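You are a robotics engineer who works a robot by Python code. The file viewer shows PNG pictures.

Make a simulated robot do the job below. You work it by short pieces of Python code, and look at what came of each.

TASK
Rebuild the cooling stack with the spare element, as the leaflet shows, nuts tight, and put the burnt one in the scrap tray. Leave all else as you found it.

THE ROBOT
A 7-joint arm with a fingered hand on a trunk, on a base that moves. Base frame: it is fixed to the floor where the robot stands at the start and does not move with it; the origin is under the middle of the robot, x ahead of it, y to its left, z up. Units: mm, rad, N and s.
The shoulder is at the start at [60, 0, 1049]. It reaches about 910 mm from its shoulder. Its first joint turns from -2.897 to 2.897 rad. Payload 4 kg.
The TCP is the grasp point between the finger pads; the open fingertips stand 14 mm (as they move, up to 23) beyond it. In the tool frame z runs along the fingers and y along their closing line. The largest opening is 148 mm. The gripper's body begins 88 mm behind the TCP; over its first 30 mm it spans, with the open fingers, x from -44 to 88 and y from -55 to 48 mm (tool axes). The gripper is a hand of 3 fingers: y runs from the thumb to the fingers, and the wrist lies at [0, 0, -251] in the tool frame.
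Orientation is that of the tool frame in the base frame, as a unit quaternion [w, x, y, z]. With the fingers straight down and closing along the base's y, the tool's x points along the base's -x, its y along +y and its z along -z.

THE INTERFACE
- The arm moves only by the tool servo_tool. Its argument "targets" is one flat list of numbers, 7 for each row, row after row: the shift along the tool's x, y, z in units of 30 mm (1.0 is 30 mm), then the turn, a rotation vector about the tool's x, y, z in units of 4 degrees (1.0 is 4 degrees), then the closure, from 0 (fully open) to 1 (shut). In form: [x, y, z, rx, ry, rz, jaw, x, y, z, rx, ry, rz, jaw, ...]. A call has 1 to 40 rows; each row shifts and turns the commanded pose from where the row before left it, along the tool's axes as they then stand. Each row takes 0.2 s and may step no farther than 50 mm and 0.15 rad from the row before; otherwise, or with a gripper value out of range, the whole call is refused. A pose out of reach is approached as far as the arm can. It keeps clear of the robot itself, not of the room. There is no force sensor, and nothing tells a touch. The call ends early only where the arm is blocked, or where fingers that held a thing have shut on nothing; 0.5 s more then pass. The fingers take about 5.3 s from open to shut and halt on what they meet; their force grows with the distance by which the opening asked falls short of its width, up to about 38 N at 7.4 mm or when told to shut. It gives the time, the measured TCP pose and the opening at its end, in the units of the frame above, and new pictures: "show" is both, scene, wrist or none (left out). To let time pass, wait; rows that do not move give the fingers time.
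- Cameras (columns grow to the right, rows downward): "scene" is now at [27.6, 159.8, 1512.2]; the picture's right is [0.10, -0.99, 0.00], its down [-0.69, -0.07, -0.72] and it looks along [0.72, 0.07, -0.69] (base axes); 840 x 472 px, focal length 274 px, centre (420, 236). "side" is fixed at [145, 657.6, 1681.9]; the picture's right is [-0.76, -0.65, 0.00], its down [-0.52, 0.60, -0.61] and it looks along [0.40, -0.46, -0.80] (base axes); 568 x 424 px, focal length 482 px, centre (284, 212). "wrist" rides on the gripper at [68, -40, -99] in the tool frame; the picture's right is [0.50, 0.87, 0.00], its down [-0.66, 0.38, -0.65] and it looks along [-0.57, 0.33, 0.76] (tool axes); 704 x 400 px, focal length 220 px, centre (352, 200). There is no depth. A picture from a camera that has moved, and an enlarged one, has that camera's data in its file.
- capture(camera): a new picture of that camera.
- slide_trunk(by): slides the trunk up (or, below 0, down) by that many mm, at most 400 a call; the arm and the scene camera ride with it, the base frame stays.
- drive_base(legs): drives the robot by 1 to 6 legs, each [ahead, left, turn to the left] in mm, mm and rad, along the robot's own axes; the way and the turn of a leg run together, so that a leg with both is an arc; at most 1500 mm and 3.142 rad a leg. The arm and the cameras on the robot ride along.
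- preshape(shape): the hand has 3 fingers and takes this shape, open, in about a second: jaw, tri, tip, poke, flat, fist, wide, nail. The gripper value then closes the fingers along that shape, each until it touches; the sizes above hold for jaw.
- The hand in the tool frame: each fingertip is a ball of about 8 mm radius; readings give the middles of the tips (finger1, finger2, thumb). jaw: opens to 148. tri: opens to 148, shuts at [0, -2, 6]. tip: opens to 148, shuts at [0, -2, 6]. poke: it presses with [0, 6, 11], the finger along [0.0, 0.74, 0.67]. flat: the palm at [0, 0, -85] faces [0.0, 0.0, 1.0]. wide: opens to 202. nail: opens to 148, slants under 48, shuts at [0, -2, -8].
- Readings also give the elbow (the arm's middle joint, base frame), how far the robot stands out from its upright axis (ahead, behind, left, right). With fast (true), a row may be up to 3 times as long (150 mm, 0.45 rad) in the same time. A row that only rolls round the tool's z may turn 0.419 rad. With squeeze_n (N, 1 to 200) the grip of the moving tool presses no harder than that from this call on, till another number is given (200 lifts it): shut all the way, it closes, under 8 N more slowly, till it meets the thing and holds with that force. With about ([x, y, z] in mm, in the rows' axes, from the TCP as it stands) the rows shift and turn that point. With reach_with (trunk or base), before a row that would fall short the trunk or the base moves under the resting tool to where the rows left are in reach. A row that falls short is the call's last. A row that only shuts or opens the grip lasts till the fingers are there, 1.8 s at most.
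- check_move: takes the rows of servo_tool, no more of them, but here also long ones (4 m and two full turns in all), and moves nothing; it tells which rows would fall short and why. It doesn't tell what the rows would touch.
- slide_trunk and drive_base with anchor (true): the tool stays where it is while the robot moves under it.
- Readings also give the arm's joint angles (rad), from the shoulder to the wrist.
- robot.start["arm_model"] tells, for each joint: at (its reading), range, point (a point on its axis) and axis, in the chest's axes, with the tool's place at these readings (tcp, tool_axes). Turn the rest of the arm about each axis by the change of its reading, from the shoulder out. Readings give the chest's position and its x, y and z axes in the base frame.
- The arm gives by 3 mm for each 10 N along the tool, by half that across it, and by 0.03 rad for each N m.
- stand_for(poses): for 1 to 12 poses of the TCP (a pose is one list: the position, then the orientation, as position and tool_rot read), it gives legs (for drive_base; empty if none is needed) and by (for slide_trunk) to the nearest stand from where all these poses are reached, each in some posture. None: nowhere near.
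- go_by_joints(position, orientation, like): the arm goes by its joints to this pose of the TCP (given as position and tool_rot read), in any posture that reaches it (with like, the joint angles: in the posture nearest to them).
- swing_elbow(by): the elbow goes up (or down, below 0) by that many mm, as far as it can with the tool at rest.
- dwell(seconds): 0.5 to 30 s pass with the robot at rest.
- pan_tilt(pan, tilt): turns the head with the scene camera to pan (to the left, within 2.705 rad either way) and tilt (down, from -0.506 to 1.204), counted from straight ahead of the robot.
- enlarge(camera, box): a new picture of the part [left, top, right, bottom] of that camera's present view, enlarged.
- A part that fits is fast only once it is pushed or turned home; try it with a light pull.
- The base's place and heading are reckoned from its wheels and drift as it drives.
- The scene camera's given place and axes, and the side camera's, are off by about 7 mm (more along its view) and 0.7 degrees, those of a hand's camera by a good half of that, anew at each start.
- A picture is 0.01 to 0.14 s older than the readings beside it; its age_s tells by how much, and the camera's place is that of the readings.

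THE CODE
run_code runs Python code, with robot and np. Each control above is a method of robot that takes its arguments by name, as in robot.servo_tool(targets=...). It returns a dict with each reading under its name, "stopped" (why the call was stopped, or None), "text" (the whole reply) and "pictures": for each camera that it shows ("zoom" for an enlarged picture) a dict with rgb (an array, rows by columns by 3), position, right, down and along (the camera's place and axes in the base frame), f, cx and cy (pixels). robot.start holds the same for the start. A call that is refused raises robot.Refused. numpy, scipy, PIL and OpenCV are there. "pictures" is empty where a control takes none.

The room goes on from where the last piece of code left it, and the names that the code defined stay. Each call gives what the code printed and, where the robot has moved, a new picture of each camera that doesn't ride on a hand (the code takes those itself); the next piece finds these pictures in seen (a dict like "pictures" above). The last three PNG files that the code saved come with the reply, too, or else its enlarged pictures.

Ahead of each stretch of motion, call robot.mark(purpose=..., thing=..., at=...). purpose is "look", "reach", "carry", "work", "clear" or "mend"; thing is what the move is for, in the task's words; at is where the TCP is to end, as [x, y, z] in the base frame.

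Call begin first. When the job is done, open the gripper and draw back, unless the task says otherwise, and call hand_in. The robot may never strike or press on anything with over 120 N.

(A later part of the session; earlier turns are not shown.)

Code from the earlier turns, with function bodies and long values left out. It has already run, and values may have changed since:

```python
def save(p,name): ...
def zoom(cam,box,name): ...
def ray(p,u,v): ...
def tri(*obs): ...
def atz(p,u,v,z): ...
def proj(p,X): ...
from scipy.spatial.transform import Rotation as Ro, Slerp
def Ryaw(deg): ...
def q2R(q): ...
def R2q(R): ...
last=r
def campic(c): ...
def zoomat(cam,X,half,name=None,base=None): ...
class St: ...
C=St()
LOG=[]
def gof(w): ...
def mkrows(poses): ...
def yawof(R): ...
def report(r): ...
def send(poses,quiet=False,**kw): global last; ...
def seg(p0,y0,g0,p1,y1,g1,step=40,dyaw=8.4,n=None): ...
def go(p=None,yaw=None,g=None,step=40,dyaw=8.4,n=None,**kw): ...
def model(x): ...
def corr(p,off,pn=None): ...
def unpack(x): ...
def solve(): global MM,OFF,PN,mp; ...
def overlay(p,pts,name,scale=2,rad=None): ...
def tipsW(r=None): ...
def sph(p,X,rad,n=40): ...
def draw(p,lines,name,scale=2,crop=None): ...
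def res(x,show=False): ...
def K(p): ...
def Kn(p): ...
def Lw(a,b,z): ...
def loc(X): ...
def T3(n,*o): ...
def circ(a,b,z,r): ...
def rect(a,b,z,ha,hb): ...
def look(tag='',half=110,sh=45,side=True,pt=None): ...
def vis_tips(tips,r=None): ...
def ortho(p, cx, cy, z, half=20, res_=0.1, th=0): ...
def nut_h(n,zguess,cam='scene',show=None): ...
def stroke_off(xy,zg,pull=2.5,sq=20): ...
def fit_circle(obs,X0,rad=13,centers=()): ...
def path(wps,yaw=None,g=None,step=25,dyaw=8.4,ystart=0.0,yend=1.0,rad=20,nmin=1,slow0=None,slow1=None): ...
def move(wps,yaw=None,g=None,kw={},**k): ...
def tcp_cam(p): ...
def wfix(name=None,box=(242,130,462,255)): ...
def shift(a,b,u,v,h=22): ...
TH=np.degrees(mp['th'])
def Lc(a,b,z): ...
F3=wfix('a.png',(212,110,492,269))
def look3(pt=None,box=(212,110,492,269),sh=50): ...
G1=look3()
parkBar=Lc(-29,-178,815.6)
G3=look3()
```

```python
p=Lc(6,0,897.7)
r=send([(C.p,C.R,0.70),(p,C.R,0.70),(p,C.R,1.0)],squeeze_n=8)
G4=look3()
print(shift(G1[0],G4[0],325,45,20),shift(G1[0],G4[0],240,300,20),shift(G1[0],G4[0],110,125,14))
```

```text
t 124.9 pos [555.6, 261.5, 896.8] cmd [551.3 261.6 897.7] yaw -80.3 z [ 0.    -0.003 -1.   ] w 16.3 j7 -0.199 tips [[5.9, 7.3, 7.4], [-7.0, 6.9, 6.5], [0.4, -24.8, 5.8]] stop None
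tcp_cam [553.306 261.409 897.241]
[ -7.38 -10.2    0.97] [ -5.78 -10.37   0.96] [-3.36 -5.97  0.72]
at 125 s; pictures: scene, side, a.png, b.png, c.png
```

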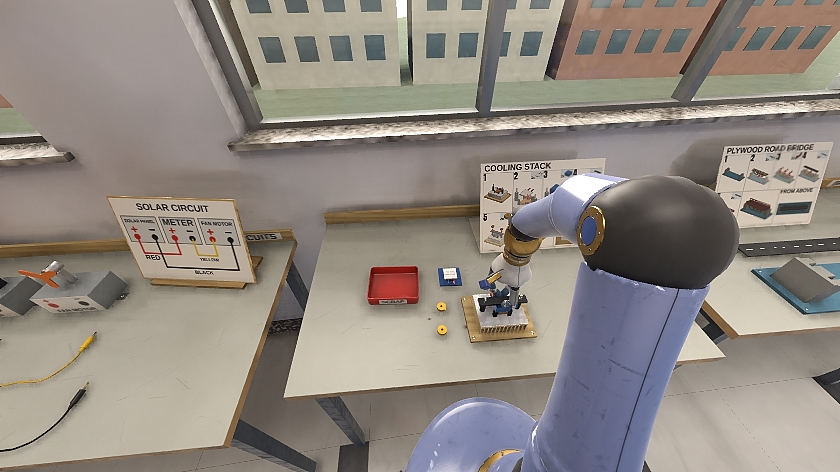

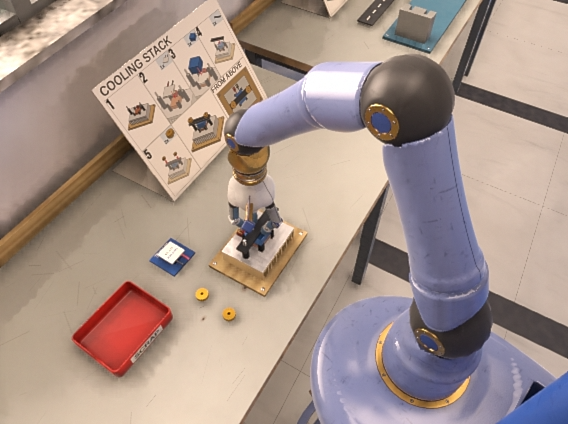

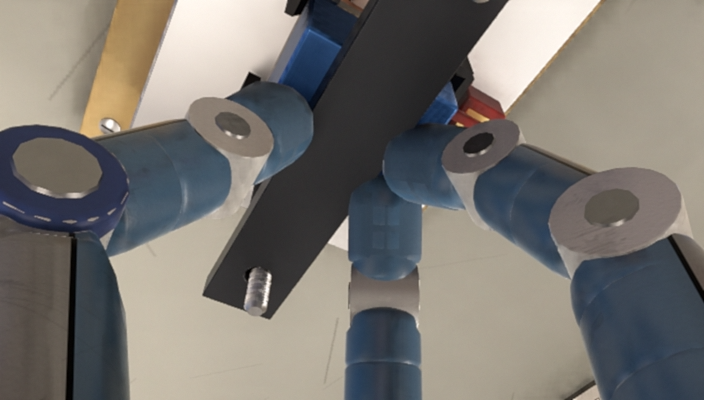

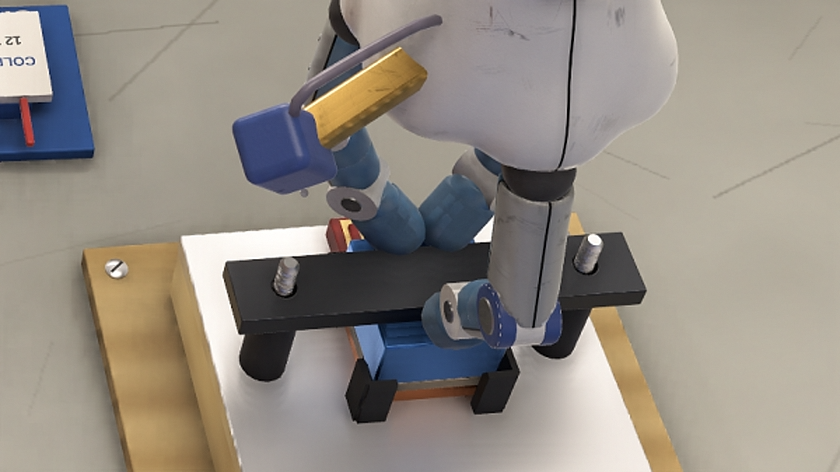

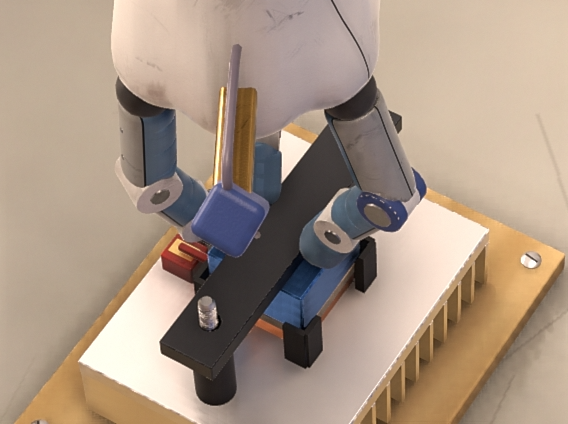

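```python
robot.mark(purpose='carry',thing='clamp bar',at=parkBar.tolist())
r=send([(Lc(8.3,0,898.5),C.R,1.0)]+seg(Lc(8.3,0,898.5),C.yaw,1,Lc(8.3,0,922),C.yaw,1,n=4))
G5=look3()
print(shift(G4[0],G5[0],230,295,20))
```

```text
t 126.3 pos [554.5, 261.7, 920.6] cmd [553.5 262.  922. ] yaw -80.3 z [ 0.    -0.003 -1.   ] w 2.9 j7 -0.197 tips [[6.2, 1.9, 7.1], [-7.3, 2.3, 6.7], [-0.2, -14.9, 5.9]] stop stopped in row 5: the held thing left the tool; the commanded pose is now the measured one
tcp_cam [555.029 261.851 920.376]
[17.06  8.14  0.34]
at 126 s; pictures: scene, side, a.png, b.png, c.png
```

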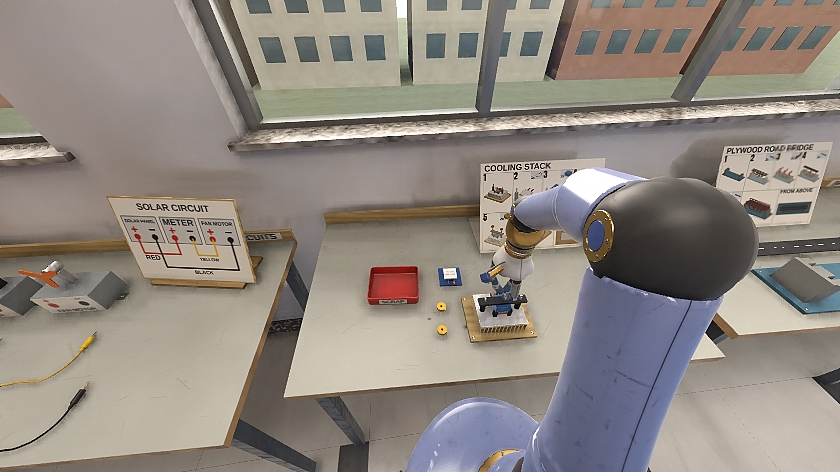

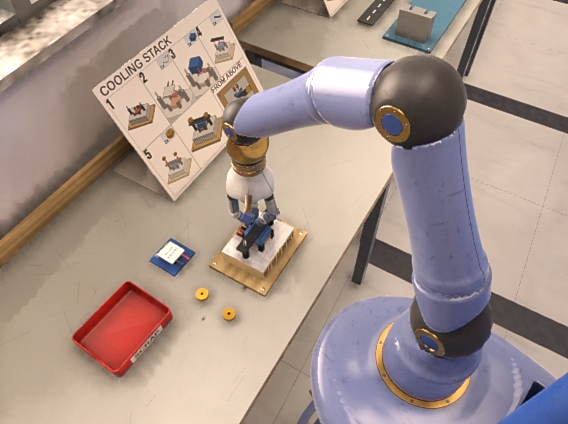

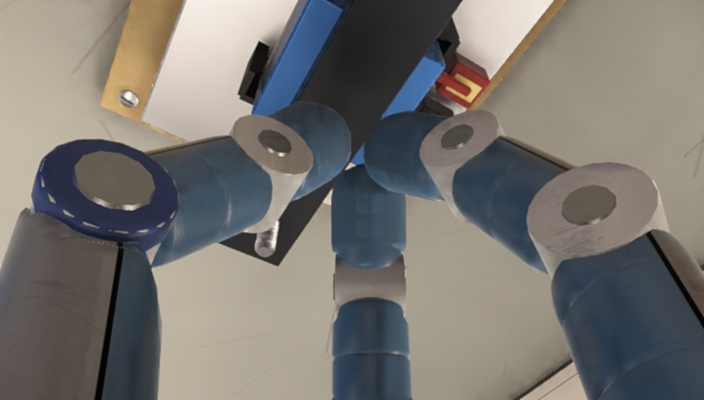

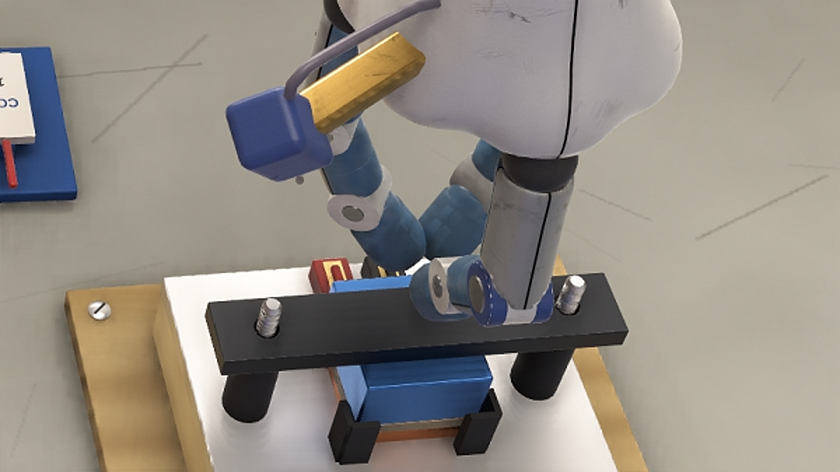

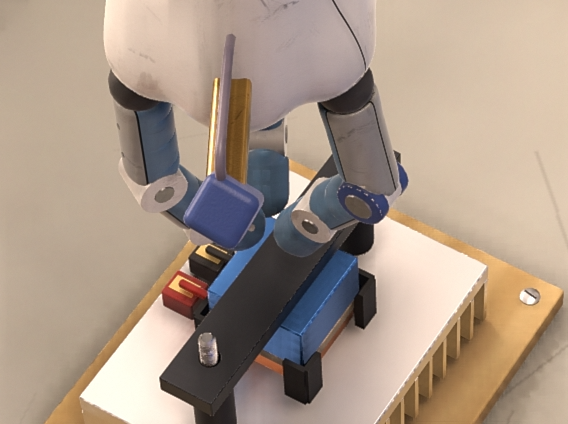

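```python
errs=np.array([np.array(l[3]['position'])-l[0] for l in LOG[:-2]]);print('old offset',np.median(errs,0))
rerr=np.array([Ro.from_matrix(l[1].T@q2R(l[3]['tool_rot'])).as_rotvec() for l in LOG]);print('rot tool',rerr.mean(0),rerr.std(0))
rerr=np.array([Ro.from_matrix(q2R(l[3]['tool_rot'])@l[1].T).as_rotvec() for l in LOG]);print('rot base',rerr.mean(0),rerr.std(0))
C.p=(np.array(last['position'])+tcp_cam(G5[0])[0])/2; C.R=q2R(last['tool_rot']); C.yaw=-80.3; DC=np.zeros(3); n0=len(LOG)
C.g=0.85
pe=Lc(0,-50,891)
robot.mark(purpose='mend',thing='clamp bar',at=pe.tolist())
ps=path([Lc(0,-50,926),pe],yaw=TH,g=0.74,step=20,slow1=7,yend=0.8,dyaw=8.2)
ps=[(p,R,0.74) for p,R,g in ps]
r=send(ps);C.yaw=TH
G6=look3()
```

```text
old offset [ 0.816 -0.411 -1.1  ]
rot tool [0.001 0.    0.003] [0.003 0.002 0.004]
rot base [-0.002 -0.001 -0.003] [0.002 0.003 0.004]
t 129.4 pos [555.4, 210.3, 892.1] cmd [555.3 210.4 891. ] yaw 10.2 z [-0.006 -0.001 -1.   ] w 38.1 j7 -1.777 tips [[24.1, 14.7, 5.5], [-23.9, 13.9, 6.2], [-0.1, -26.3, 5.9]] stop None
tcp_cam [554.396 211.167 890.968]
at 129 s; pictures: scene, side, a.png, b.png, c.png
```

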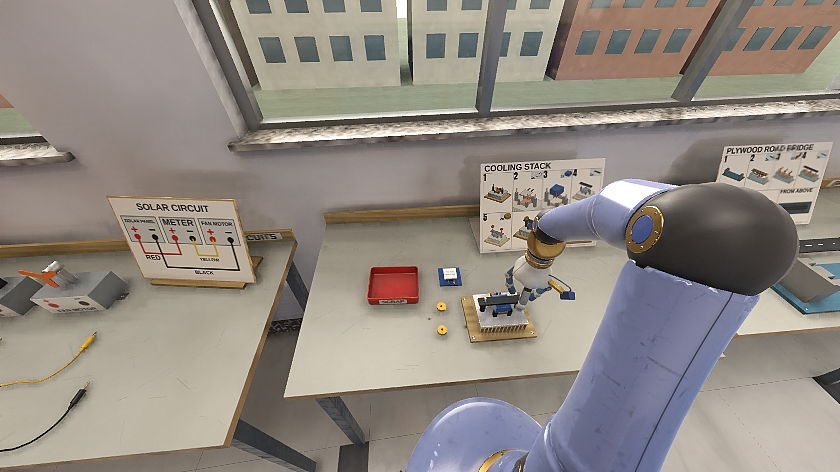

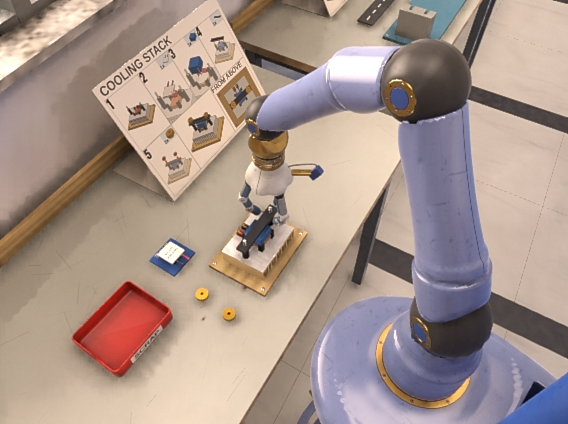

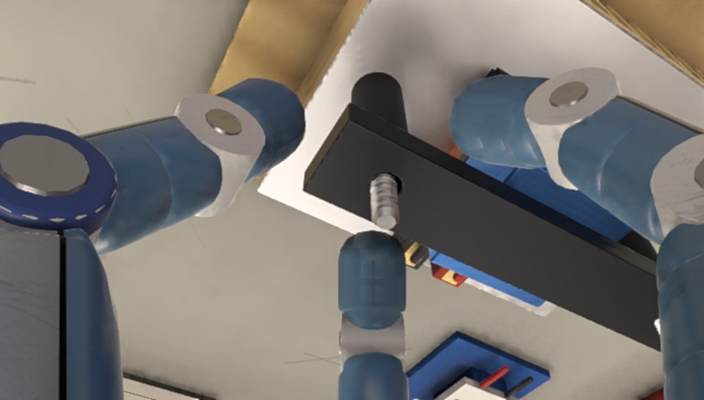

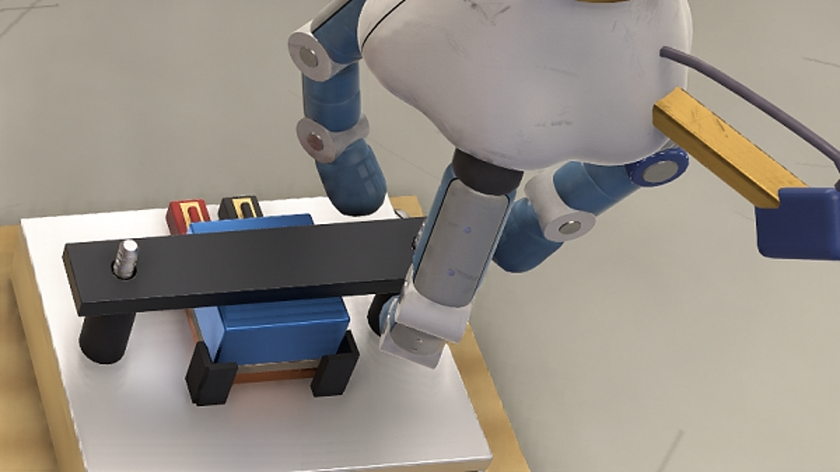

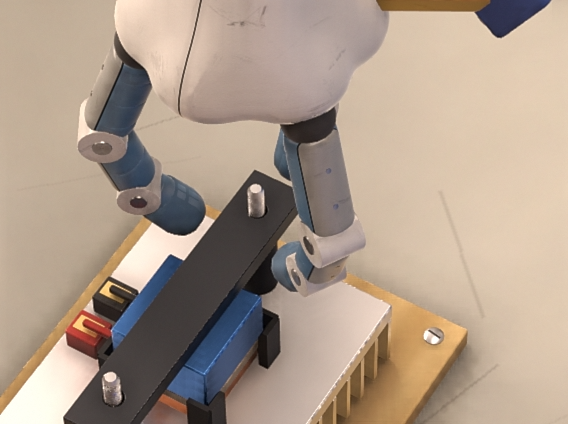

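```python
pe=Lc(0,-50,889.5)
r=send([(pe,C.R,0.76),(pe,C.R,1.0)],squeeze_n=12)
G7=look3()
```

```text
t 130.7 pos [555.2, 209.7, 889.7] cmd [555.3 210.4 889.5] yaw 10.1 z [-0.006 -0.001 -1.   ] w 24.8 j7 -1.775 tips [[15.6, 9.9, 4.5], [-16.8, 8.8, 5.1], [0.3, -18.1, 5.1]] stop None
tcp_cam [554.635 209.303 889.668]
at 131 s; pictures: scene, side, a.png, b.png, c.png
```

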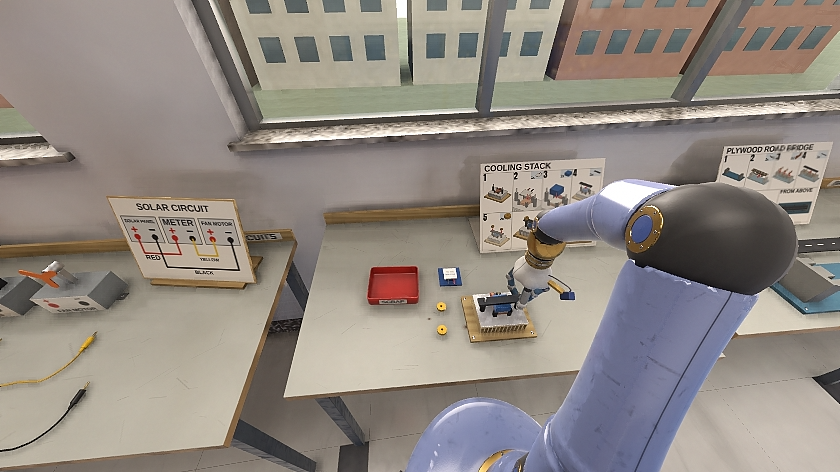

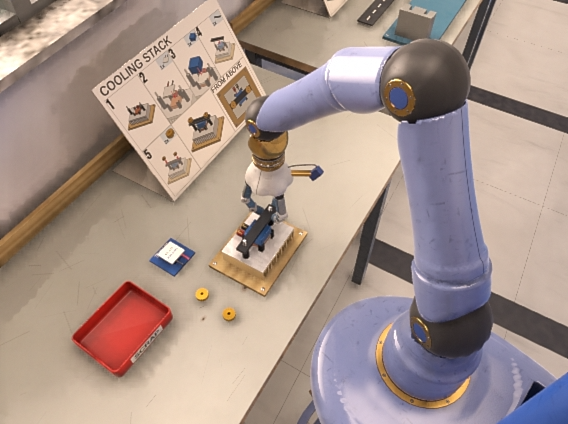

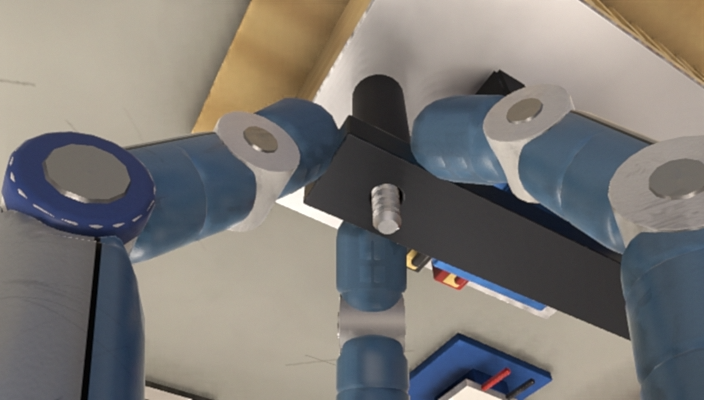

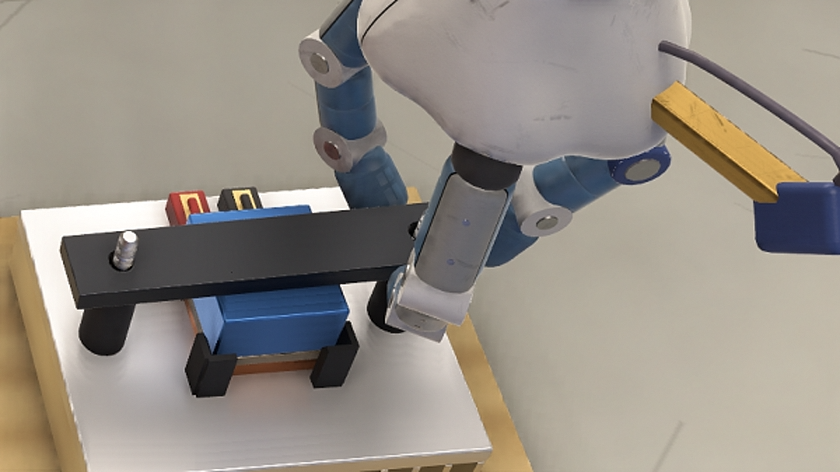

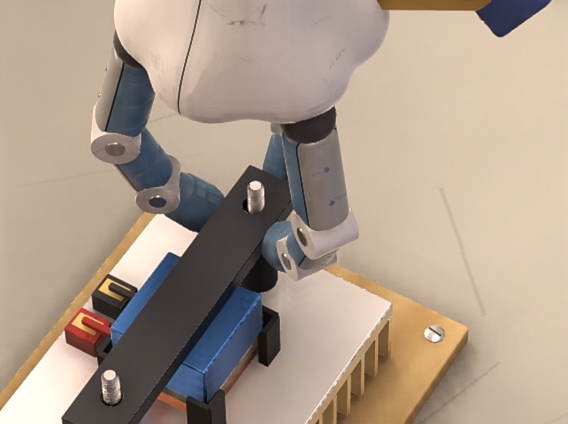

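```python
robot.mark(purpose='carry',thing='clamp bar',at=[452,409,821])
r=go(Lc(0,-51.3,917),n=4)
G8=look3(pt=Lw(0,-5,900))
print(shift(G7[0],G8[0],345,130,20),shift(G7[0],G8[0],600,325,20))
```

```text
t 132.0 pos [554.6, 208.7, 917.8] cmd [555.5 209.1 917. ] yaw 10.1 z [-0.004 -0.    -1.   ] w 24.1 j7 -1.798 tips [[15.8, 7.1, 4.6], [-17.2, 6.5, 4.5], [0.3, -15.4, 3.9]] stop None
tcp_cam [554.003 206.19  917.551]
[11.67  9.45  0.88] [21.63 -4.01  0.35]
at 132 s; pictures: scene, side, a.png, b.png, c.png
```

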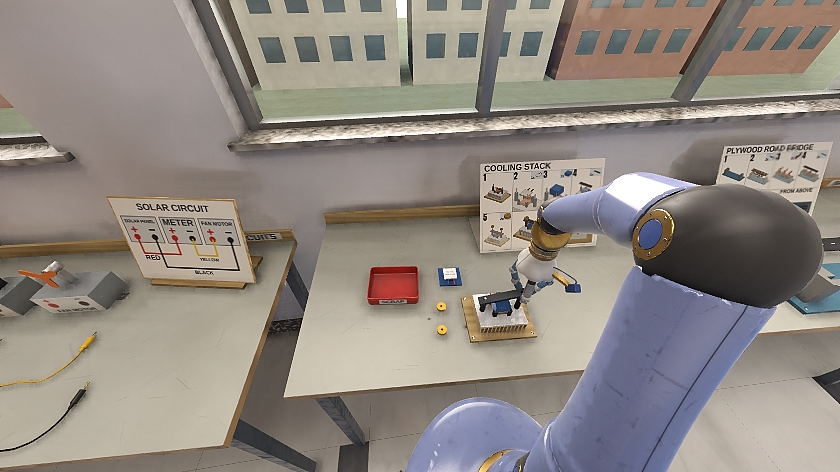

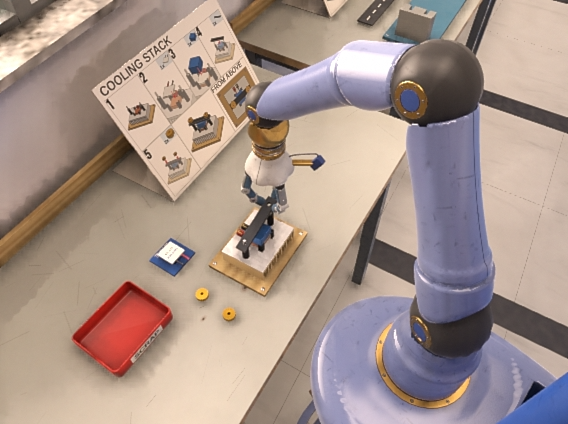

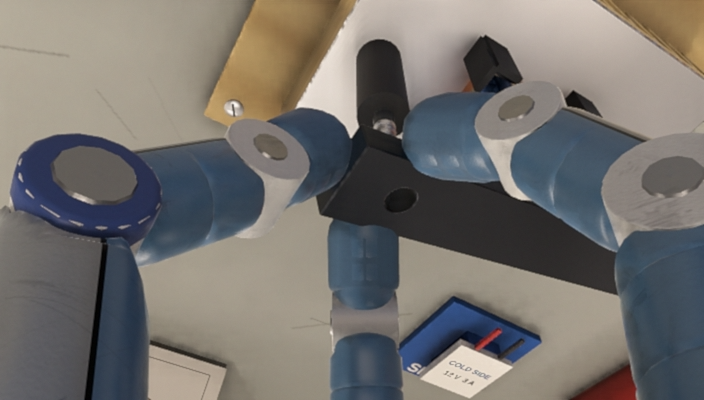

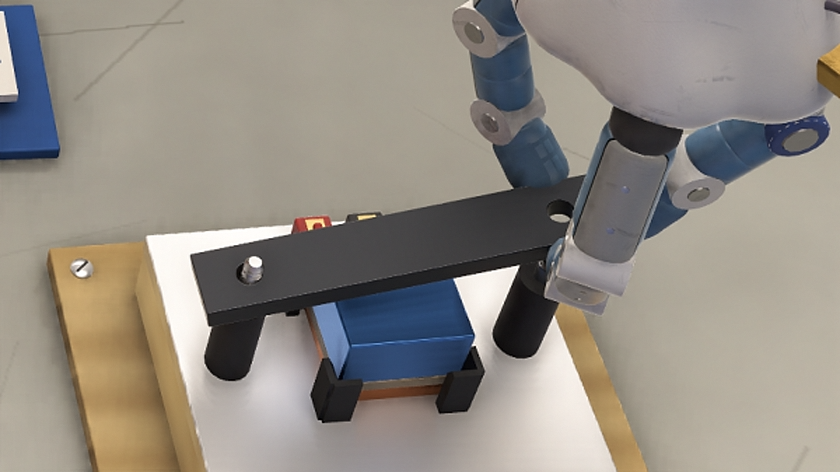

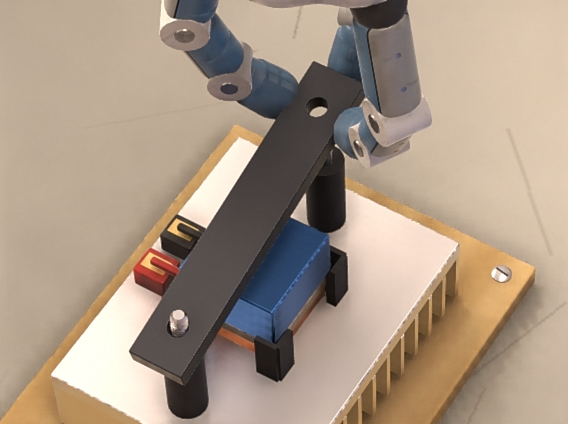

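```python
robot.mark(purpose='mend',thing='clamp bar',at=Lc(0,-51,889).tolist())
r=go(Lc(0,-51.3,902),n=3)
G9=look3(pt=Lw(0,-5,900))
```

```text
t 133.1 pos [555.1, 207.7, 902.3] cmd [555.5 209.1 902. ] yaw 9.9 z [-0.004  0.004 -1.   ] w 23.3 j7 -1.789 tips [[15.8, 7.1, 4.6], [-17.2, 6.5, 4.5], [-0.4, -16.5, 4.3]] stop None
tcp_cam [554.789 206.494 902.896]
at 133 s; pictures: scene, side, a.png, b.png, c.png
```

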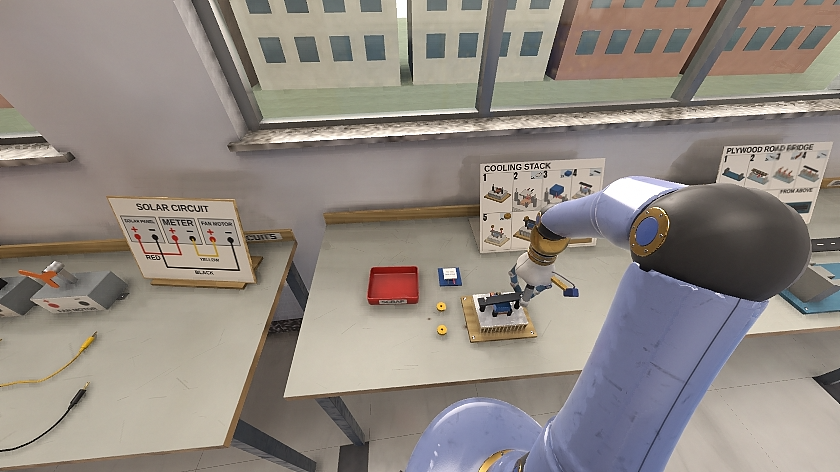

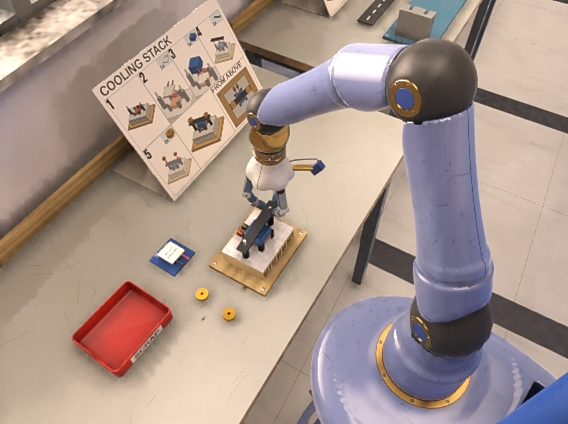

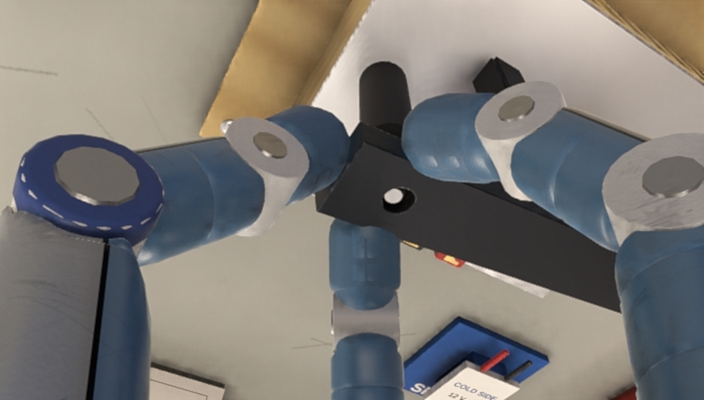

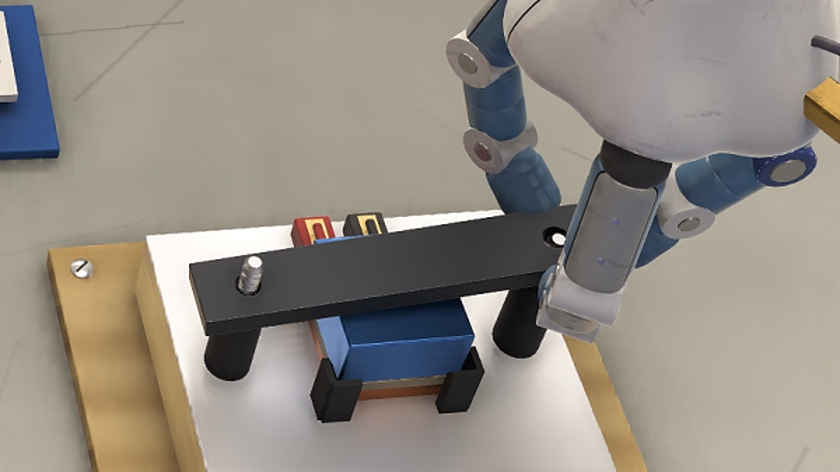

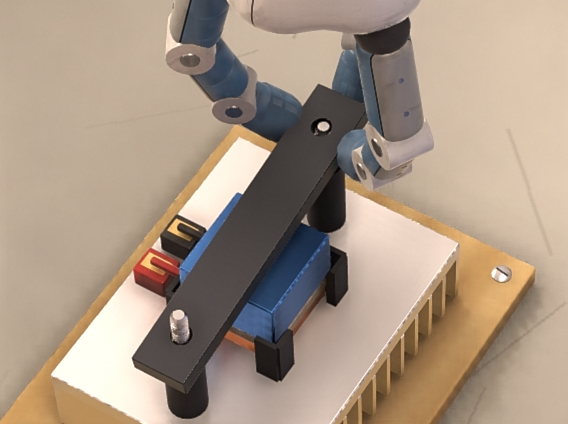

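```python
p=Lc(0,-51.3,888.7)
r=send(seg(C.p,C.yaw,1,p,C.yaw,1,n=3)+[(p,C.R,0.72)])
pb=Lc(6,0,895.0)
robot.mark(purpose='mend',thing='clamp bar',at=pb.tolist())
r=move([Lc(0,-51,926),Lc(6,0,926),pb],yaw=TH-90,g=0.68,step=20,slow0=12,slow1=7,ystart=0.13,yend=0.8,rad=10)
H1=look3()
errs=np.array([np.array(l[3]['position'])-l[0] for l in LOG[n0:]]);print(errs)
print(shift(F3,H1[0],325,45,20),shift(F3,H1[0],262,315,14),shift(F3,H1[0],450,180,14))
```

```text
t 135.1 pos [555.0, 208.8, 887.1] cmd [555.5 209.1 888.7] yaw 10.0 z [-0.006  0.003 -1.   ] w 41.5 j7 -1.778 tips [[23.2, 13.5, 6.3], [-24.5, 14.0, 5.7], [0.0, -28.9, 6.1]] stop None
t 138.7 pos [552.6, 258.9, 895.5] cmd [552.5 260.7 895. ] yaw -79.9 z [-0.     0.003 -1.   ] w 47.3 j7 -0.206 tips [[27.1, 15.3, 6.8], [-26.8, 15.9, 5.5], [0.1, -31.6, 5.7]] stop None
tcp_cam [551.711 259.118 896.022]
[[ 0.117 -0.13   1.1  ]
 [-0.083 -0.73   0.2  ]
 [-0.909 -0.45   0.8  ]
 [-0.409 -1.45   0.3  ]
 [-0.509 -0.35  -1.6  ]
 [ 0.116 -1.811  0.5  ]]
[ 1.3  -6.06  0.96] [ 0.22 -5.37  0.94] [-0.49 -3.04  0.97]
at 139 s; pictures: scene, side, a.png, b.png, c.png
```

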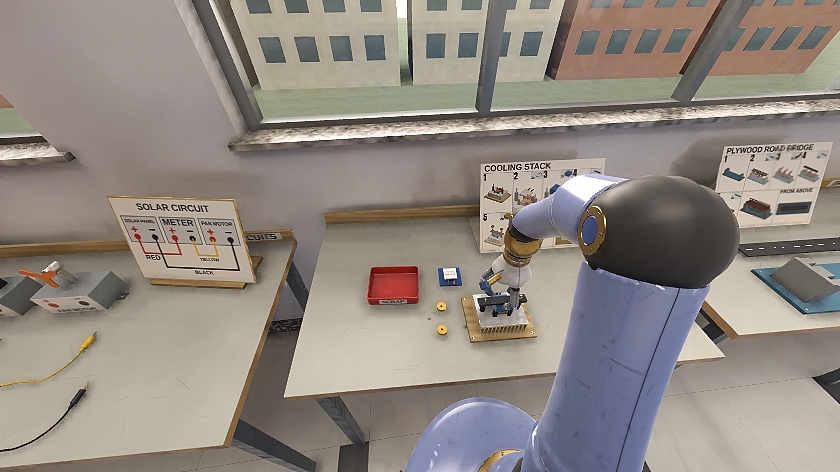

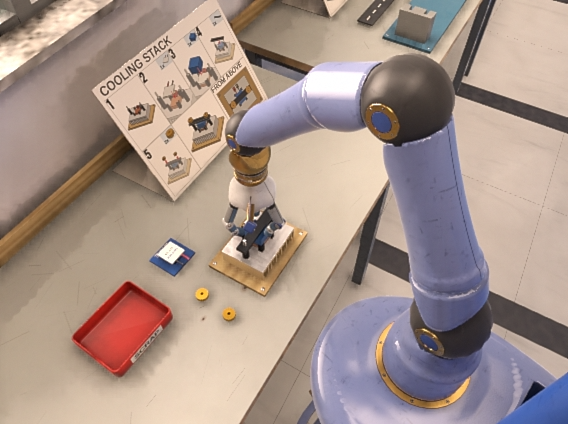

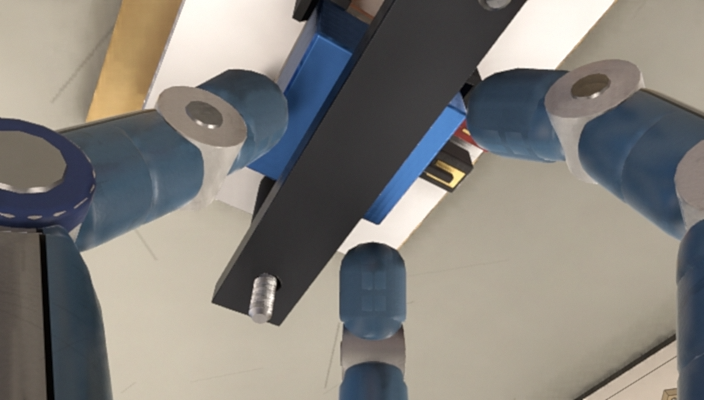

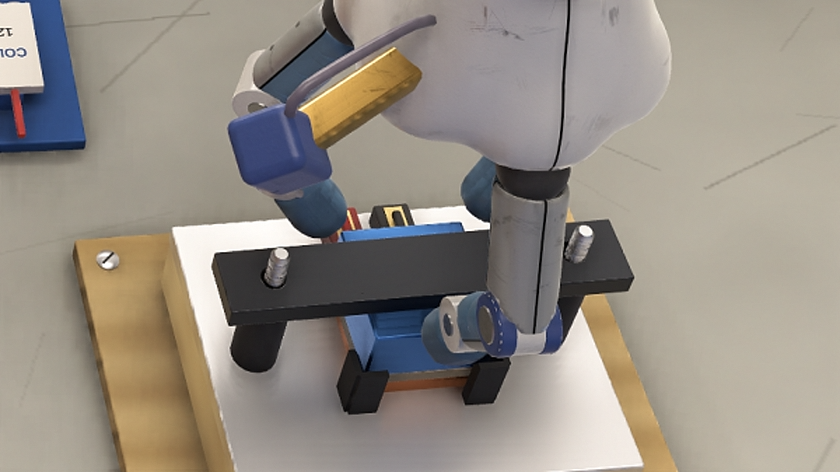

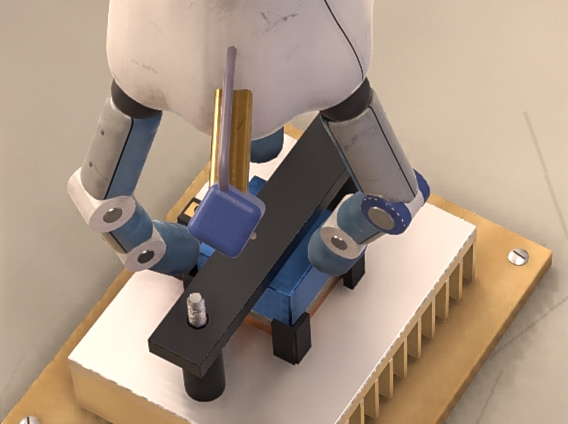

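```python
p=Lc(6,0.7,895.0); p2=Lc(6,0.9,893.6)
r=send([(p,C.R,0.72),(p,C.R,0.795),(p2,C.R,0.795),(p2,C.R,0.795),(p2,C.R,0.835)],squeeze_n=12)
H2=look3()
print(shift(F3,H2[0],325,45,20),shift(F3,H2[0],262,315,14),shift(F3,H2[0],450,180,14))
```

```text
t 140.9 pos [552.0, 262.0, 896.8] cmd [552.3 261.6 893.6] yaw -79.9 z [ 0.001  0.002 -1.   ] w 27.2 j7 -0.204 tips [[9.1, 9.1, 1.6], [-8.9, 9.1, 1.6], [-0.3, -22.1, 6.0]] stop None
tcp_cam [551.401 260.147 897.393]
[ 1.49 -2.21  0.81] [ 0.81 -4.37  0.91] [10.68  2.81  0.55]
at 141 s; pictures: scene, side, a.png, b.png, c.png
```

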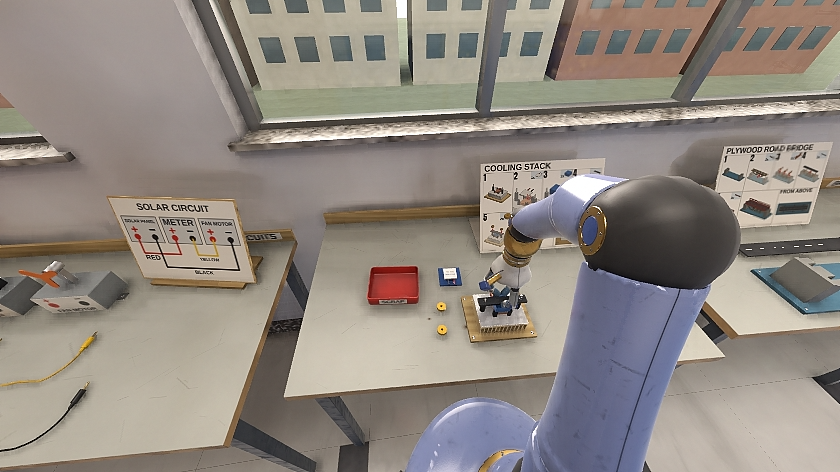

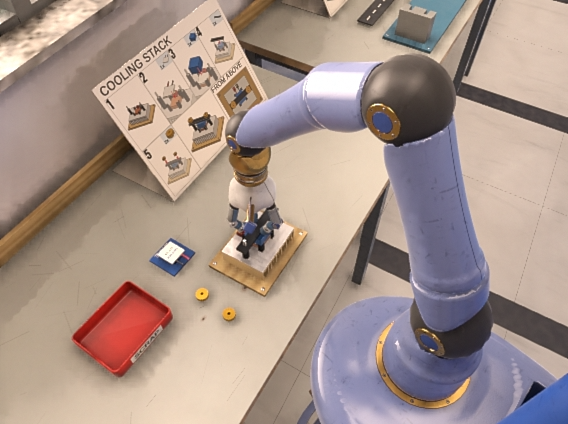

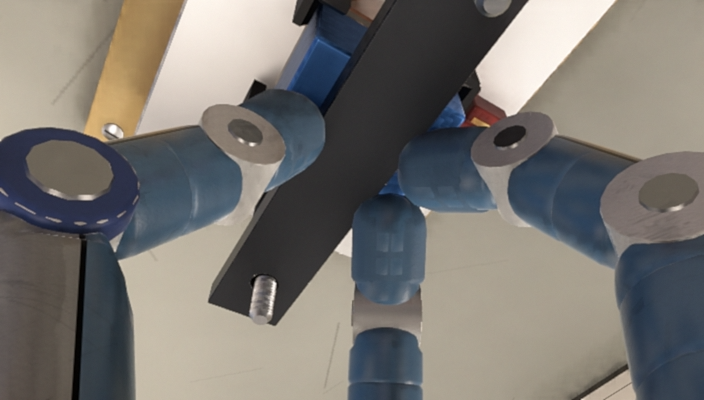

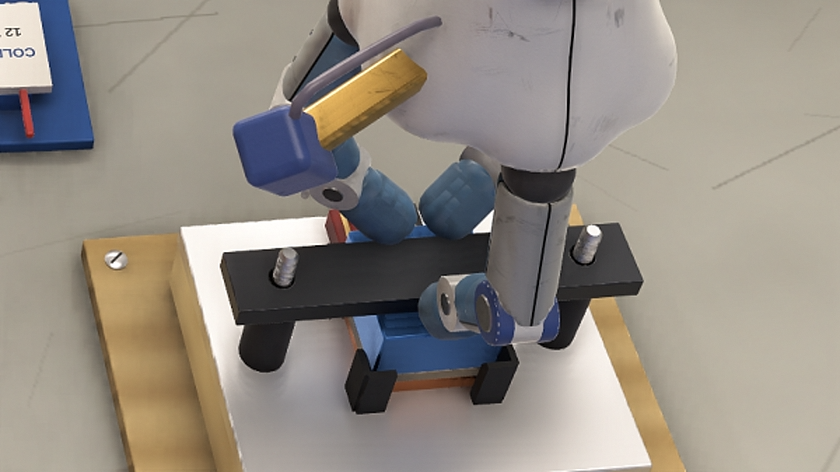

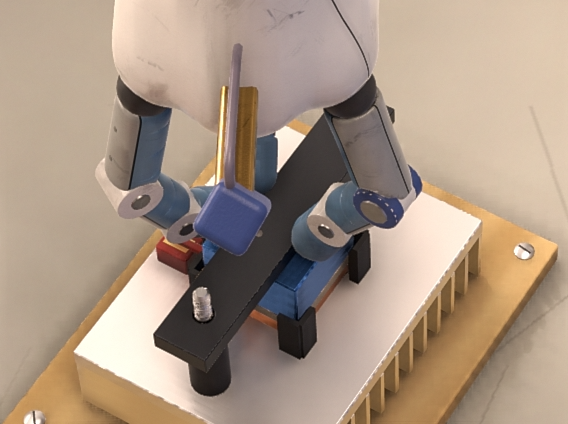

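```python
r=send([(Lc(6,0.9,896),C.R,0.80),(Lc(6,0.9,896),C.R,0.70),(Lc(6,0.9,905),C.R,0.68),(Lc(6,0.9,915),C.R,0.66)])
r=robot.preshape(shape='nail');last=r;C.g=0.0;report(r)
N0=wfix('c.png',(100,60,604,346))
r=send([(C.p,C.R,0.34),(C.p,C.R,0.68)],squeeze_n=5)
N1=look3()
```

```text
t 142.8 pos [551.5, 262.0, 916.0] cmd [552.3 261.6 915. ] yaw -79.9 z [-0.     0.003 -1.   ] w 50.1 j7 -0.206 tips [[28.8, 16.0, 6.0], [-29.2, 15.5, 5.2], [-0.7, -33.4, 6.4]] stop None
t 143.7 pos [551.6, 261.9, 915.8] cmd [552.3 261.6 915. ] yaw -79.9 z [-0.     0.003 -1.   ] w 138.3 j7 -0.206 tips [[69.7, 40.2, 5.6], [-70.7, 39.8, 5.8], [0.1, -80.3, 5.5]] stop None
t 147.2 pos [551.6, 261.9, 915.8] cmd [552.3 261.6 915. ] yaw -79.9 z [-0.     0.003 -1.   ] w 48.4 j7 -0.206 tips [[27.1, 16.3, -7.6], [-26.7, 15.5, -8.5], [0.5, -32.4, -7.3]] stop None
tcp_cam [551.036 262.192 915.581]
at 147 s; pictures: scene, side, a.png, b.png, c.png
```

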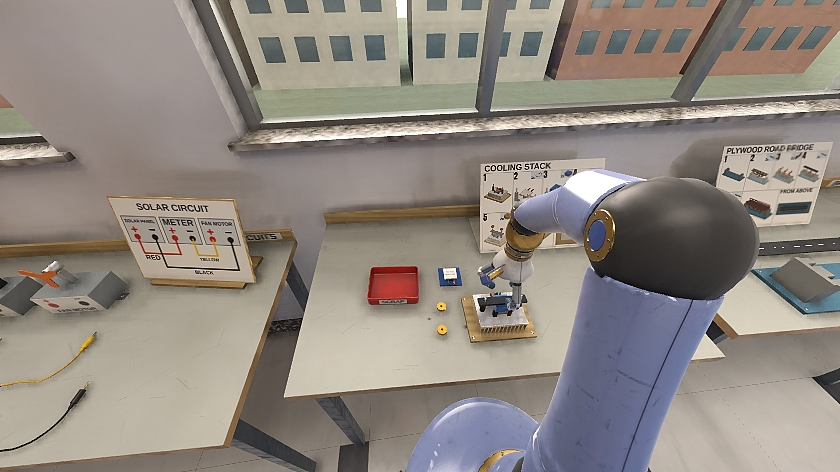

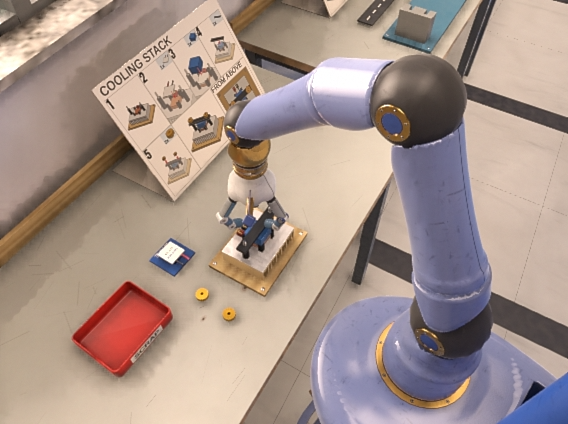

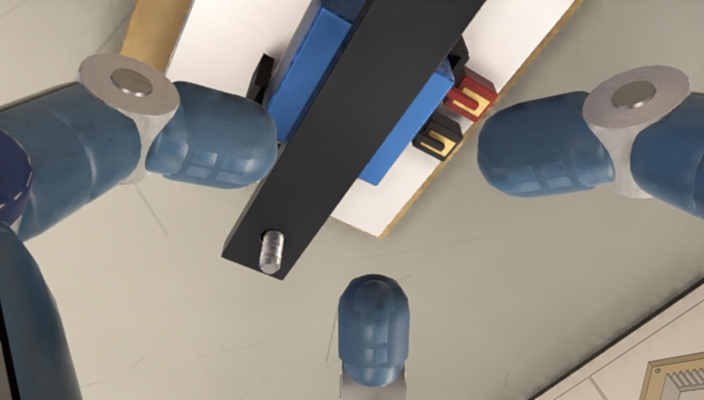

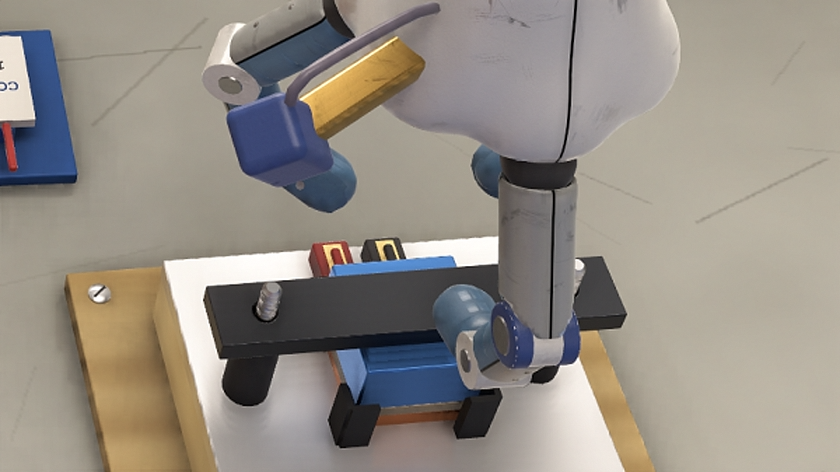

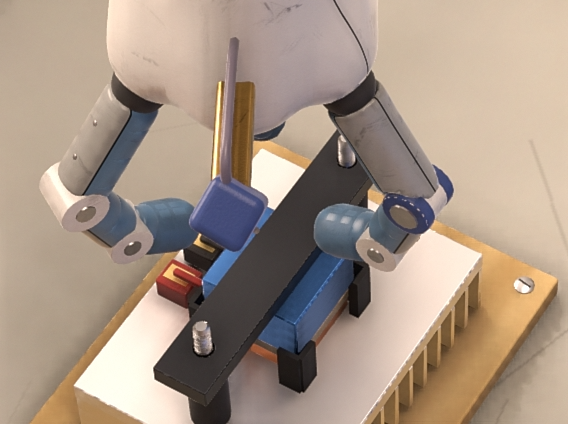

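```python
p=Lc(6,0.7,882)
robot.mark(purpose='reach',thing='clamp bar',at=p.tolist())
r=send(path([p],g=0.715,step=12,slow1=6)+[(p,C.R,0.76)])
N2=look3()
```

```text
t 149.5 pos [551.1, 260.8, 881.6] cmd [552.4 261.4 882. ] yaw -79.9 z [-0.     0.003 -1.   ] w 35.7 j7 -0.204 tips [[22.4, 13.0, -8.1], [-21.3, 11.8, -8.1], [0.1, -26.4, -8.1]] stop None
tcp_cam [550.682 261.595 881.912]
at 149 s; pictures: scene, side, a.png, b.png, c.png
```

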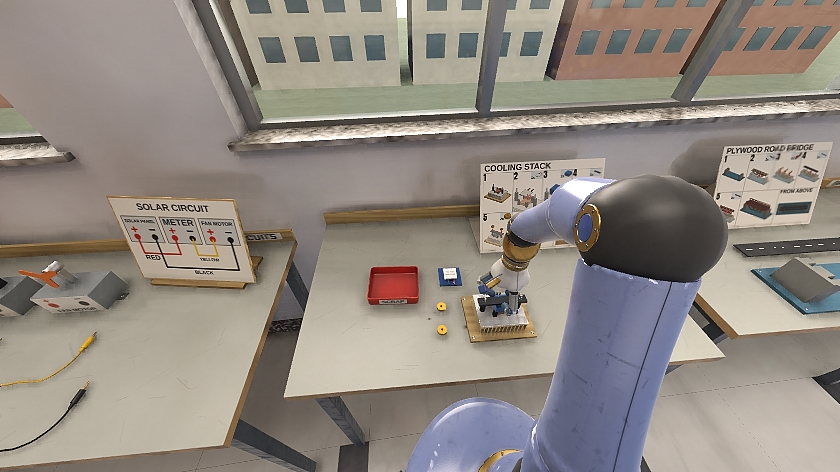

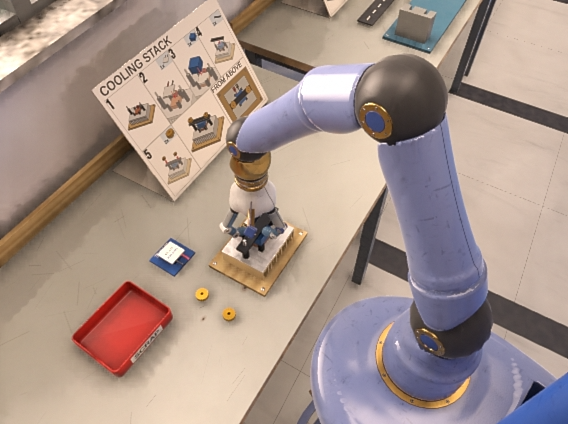

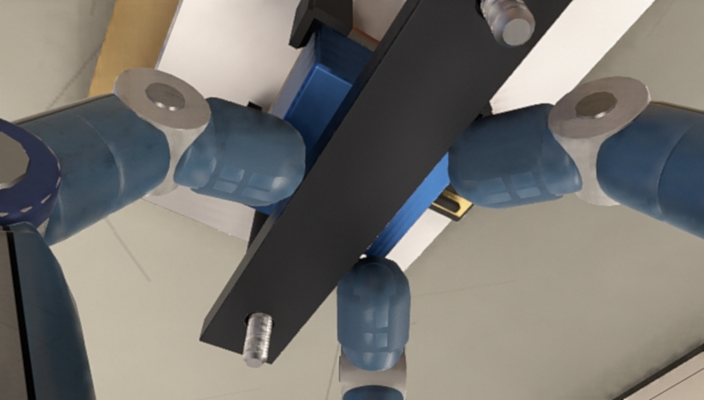

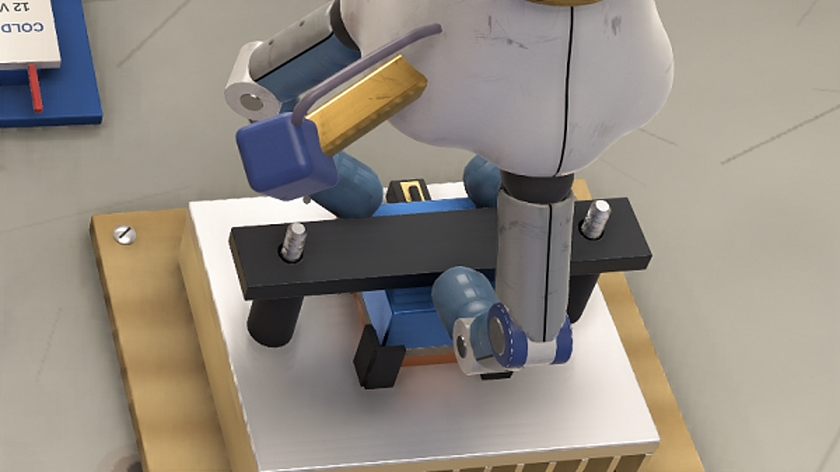

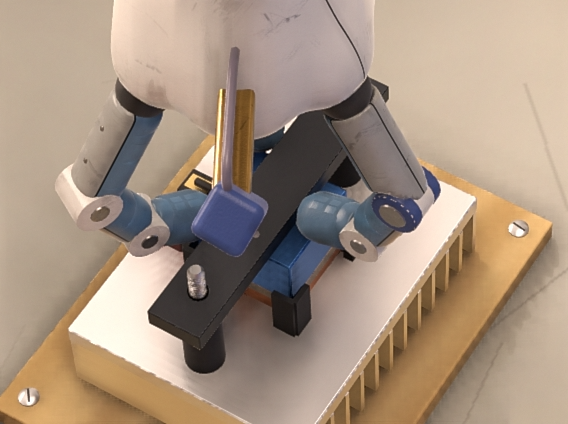

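```python
r=go(Lc(7,0.7,879),n=2)
N3=look3()
for n,(u,v) in dict(blk=(320,68),stud=(257,345),term=(452,204),th=(163,97),tht=(295,160),f1=(596,105),f1t=(460,170),f2=(372,350)).items(): print(n,shift(N2[0],N3[0],u,v,14))
```

```text
t 150.3 pos [551.3, 261.1, 880.0] cmd [553.3 261.6 879. ] yaw -79.9 z [ 0.  0. -1.] w 36.0 j7 -0.202 tips [[22.4, 13.0, -8.1], [-21.3, 11.8, -8.1], [0.1, -26.4, -8.1]] stop None
tcp_cam [552.497 261.559 880.041]
blk [-4.1   2.4   0.98]
stud [-4.87  5.31  0.92]
term [-1.57  2.81  0.97]
th [2.83 1.37 0.97]
tht [2.16 0.83 0.98]
f1 [ 3.7  -2.94  0.98]
f1t [ 1.97 -1.48  0.98]
f2 [-0.62  0.99  0.98]
at 150 s; pictures: scene, side, a.png, b.png, c.png
```

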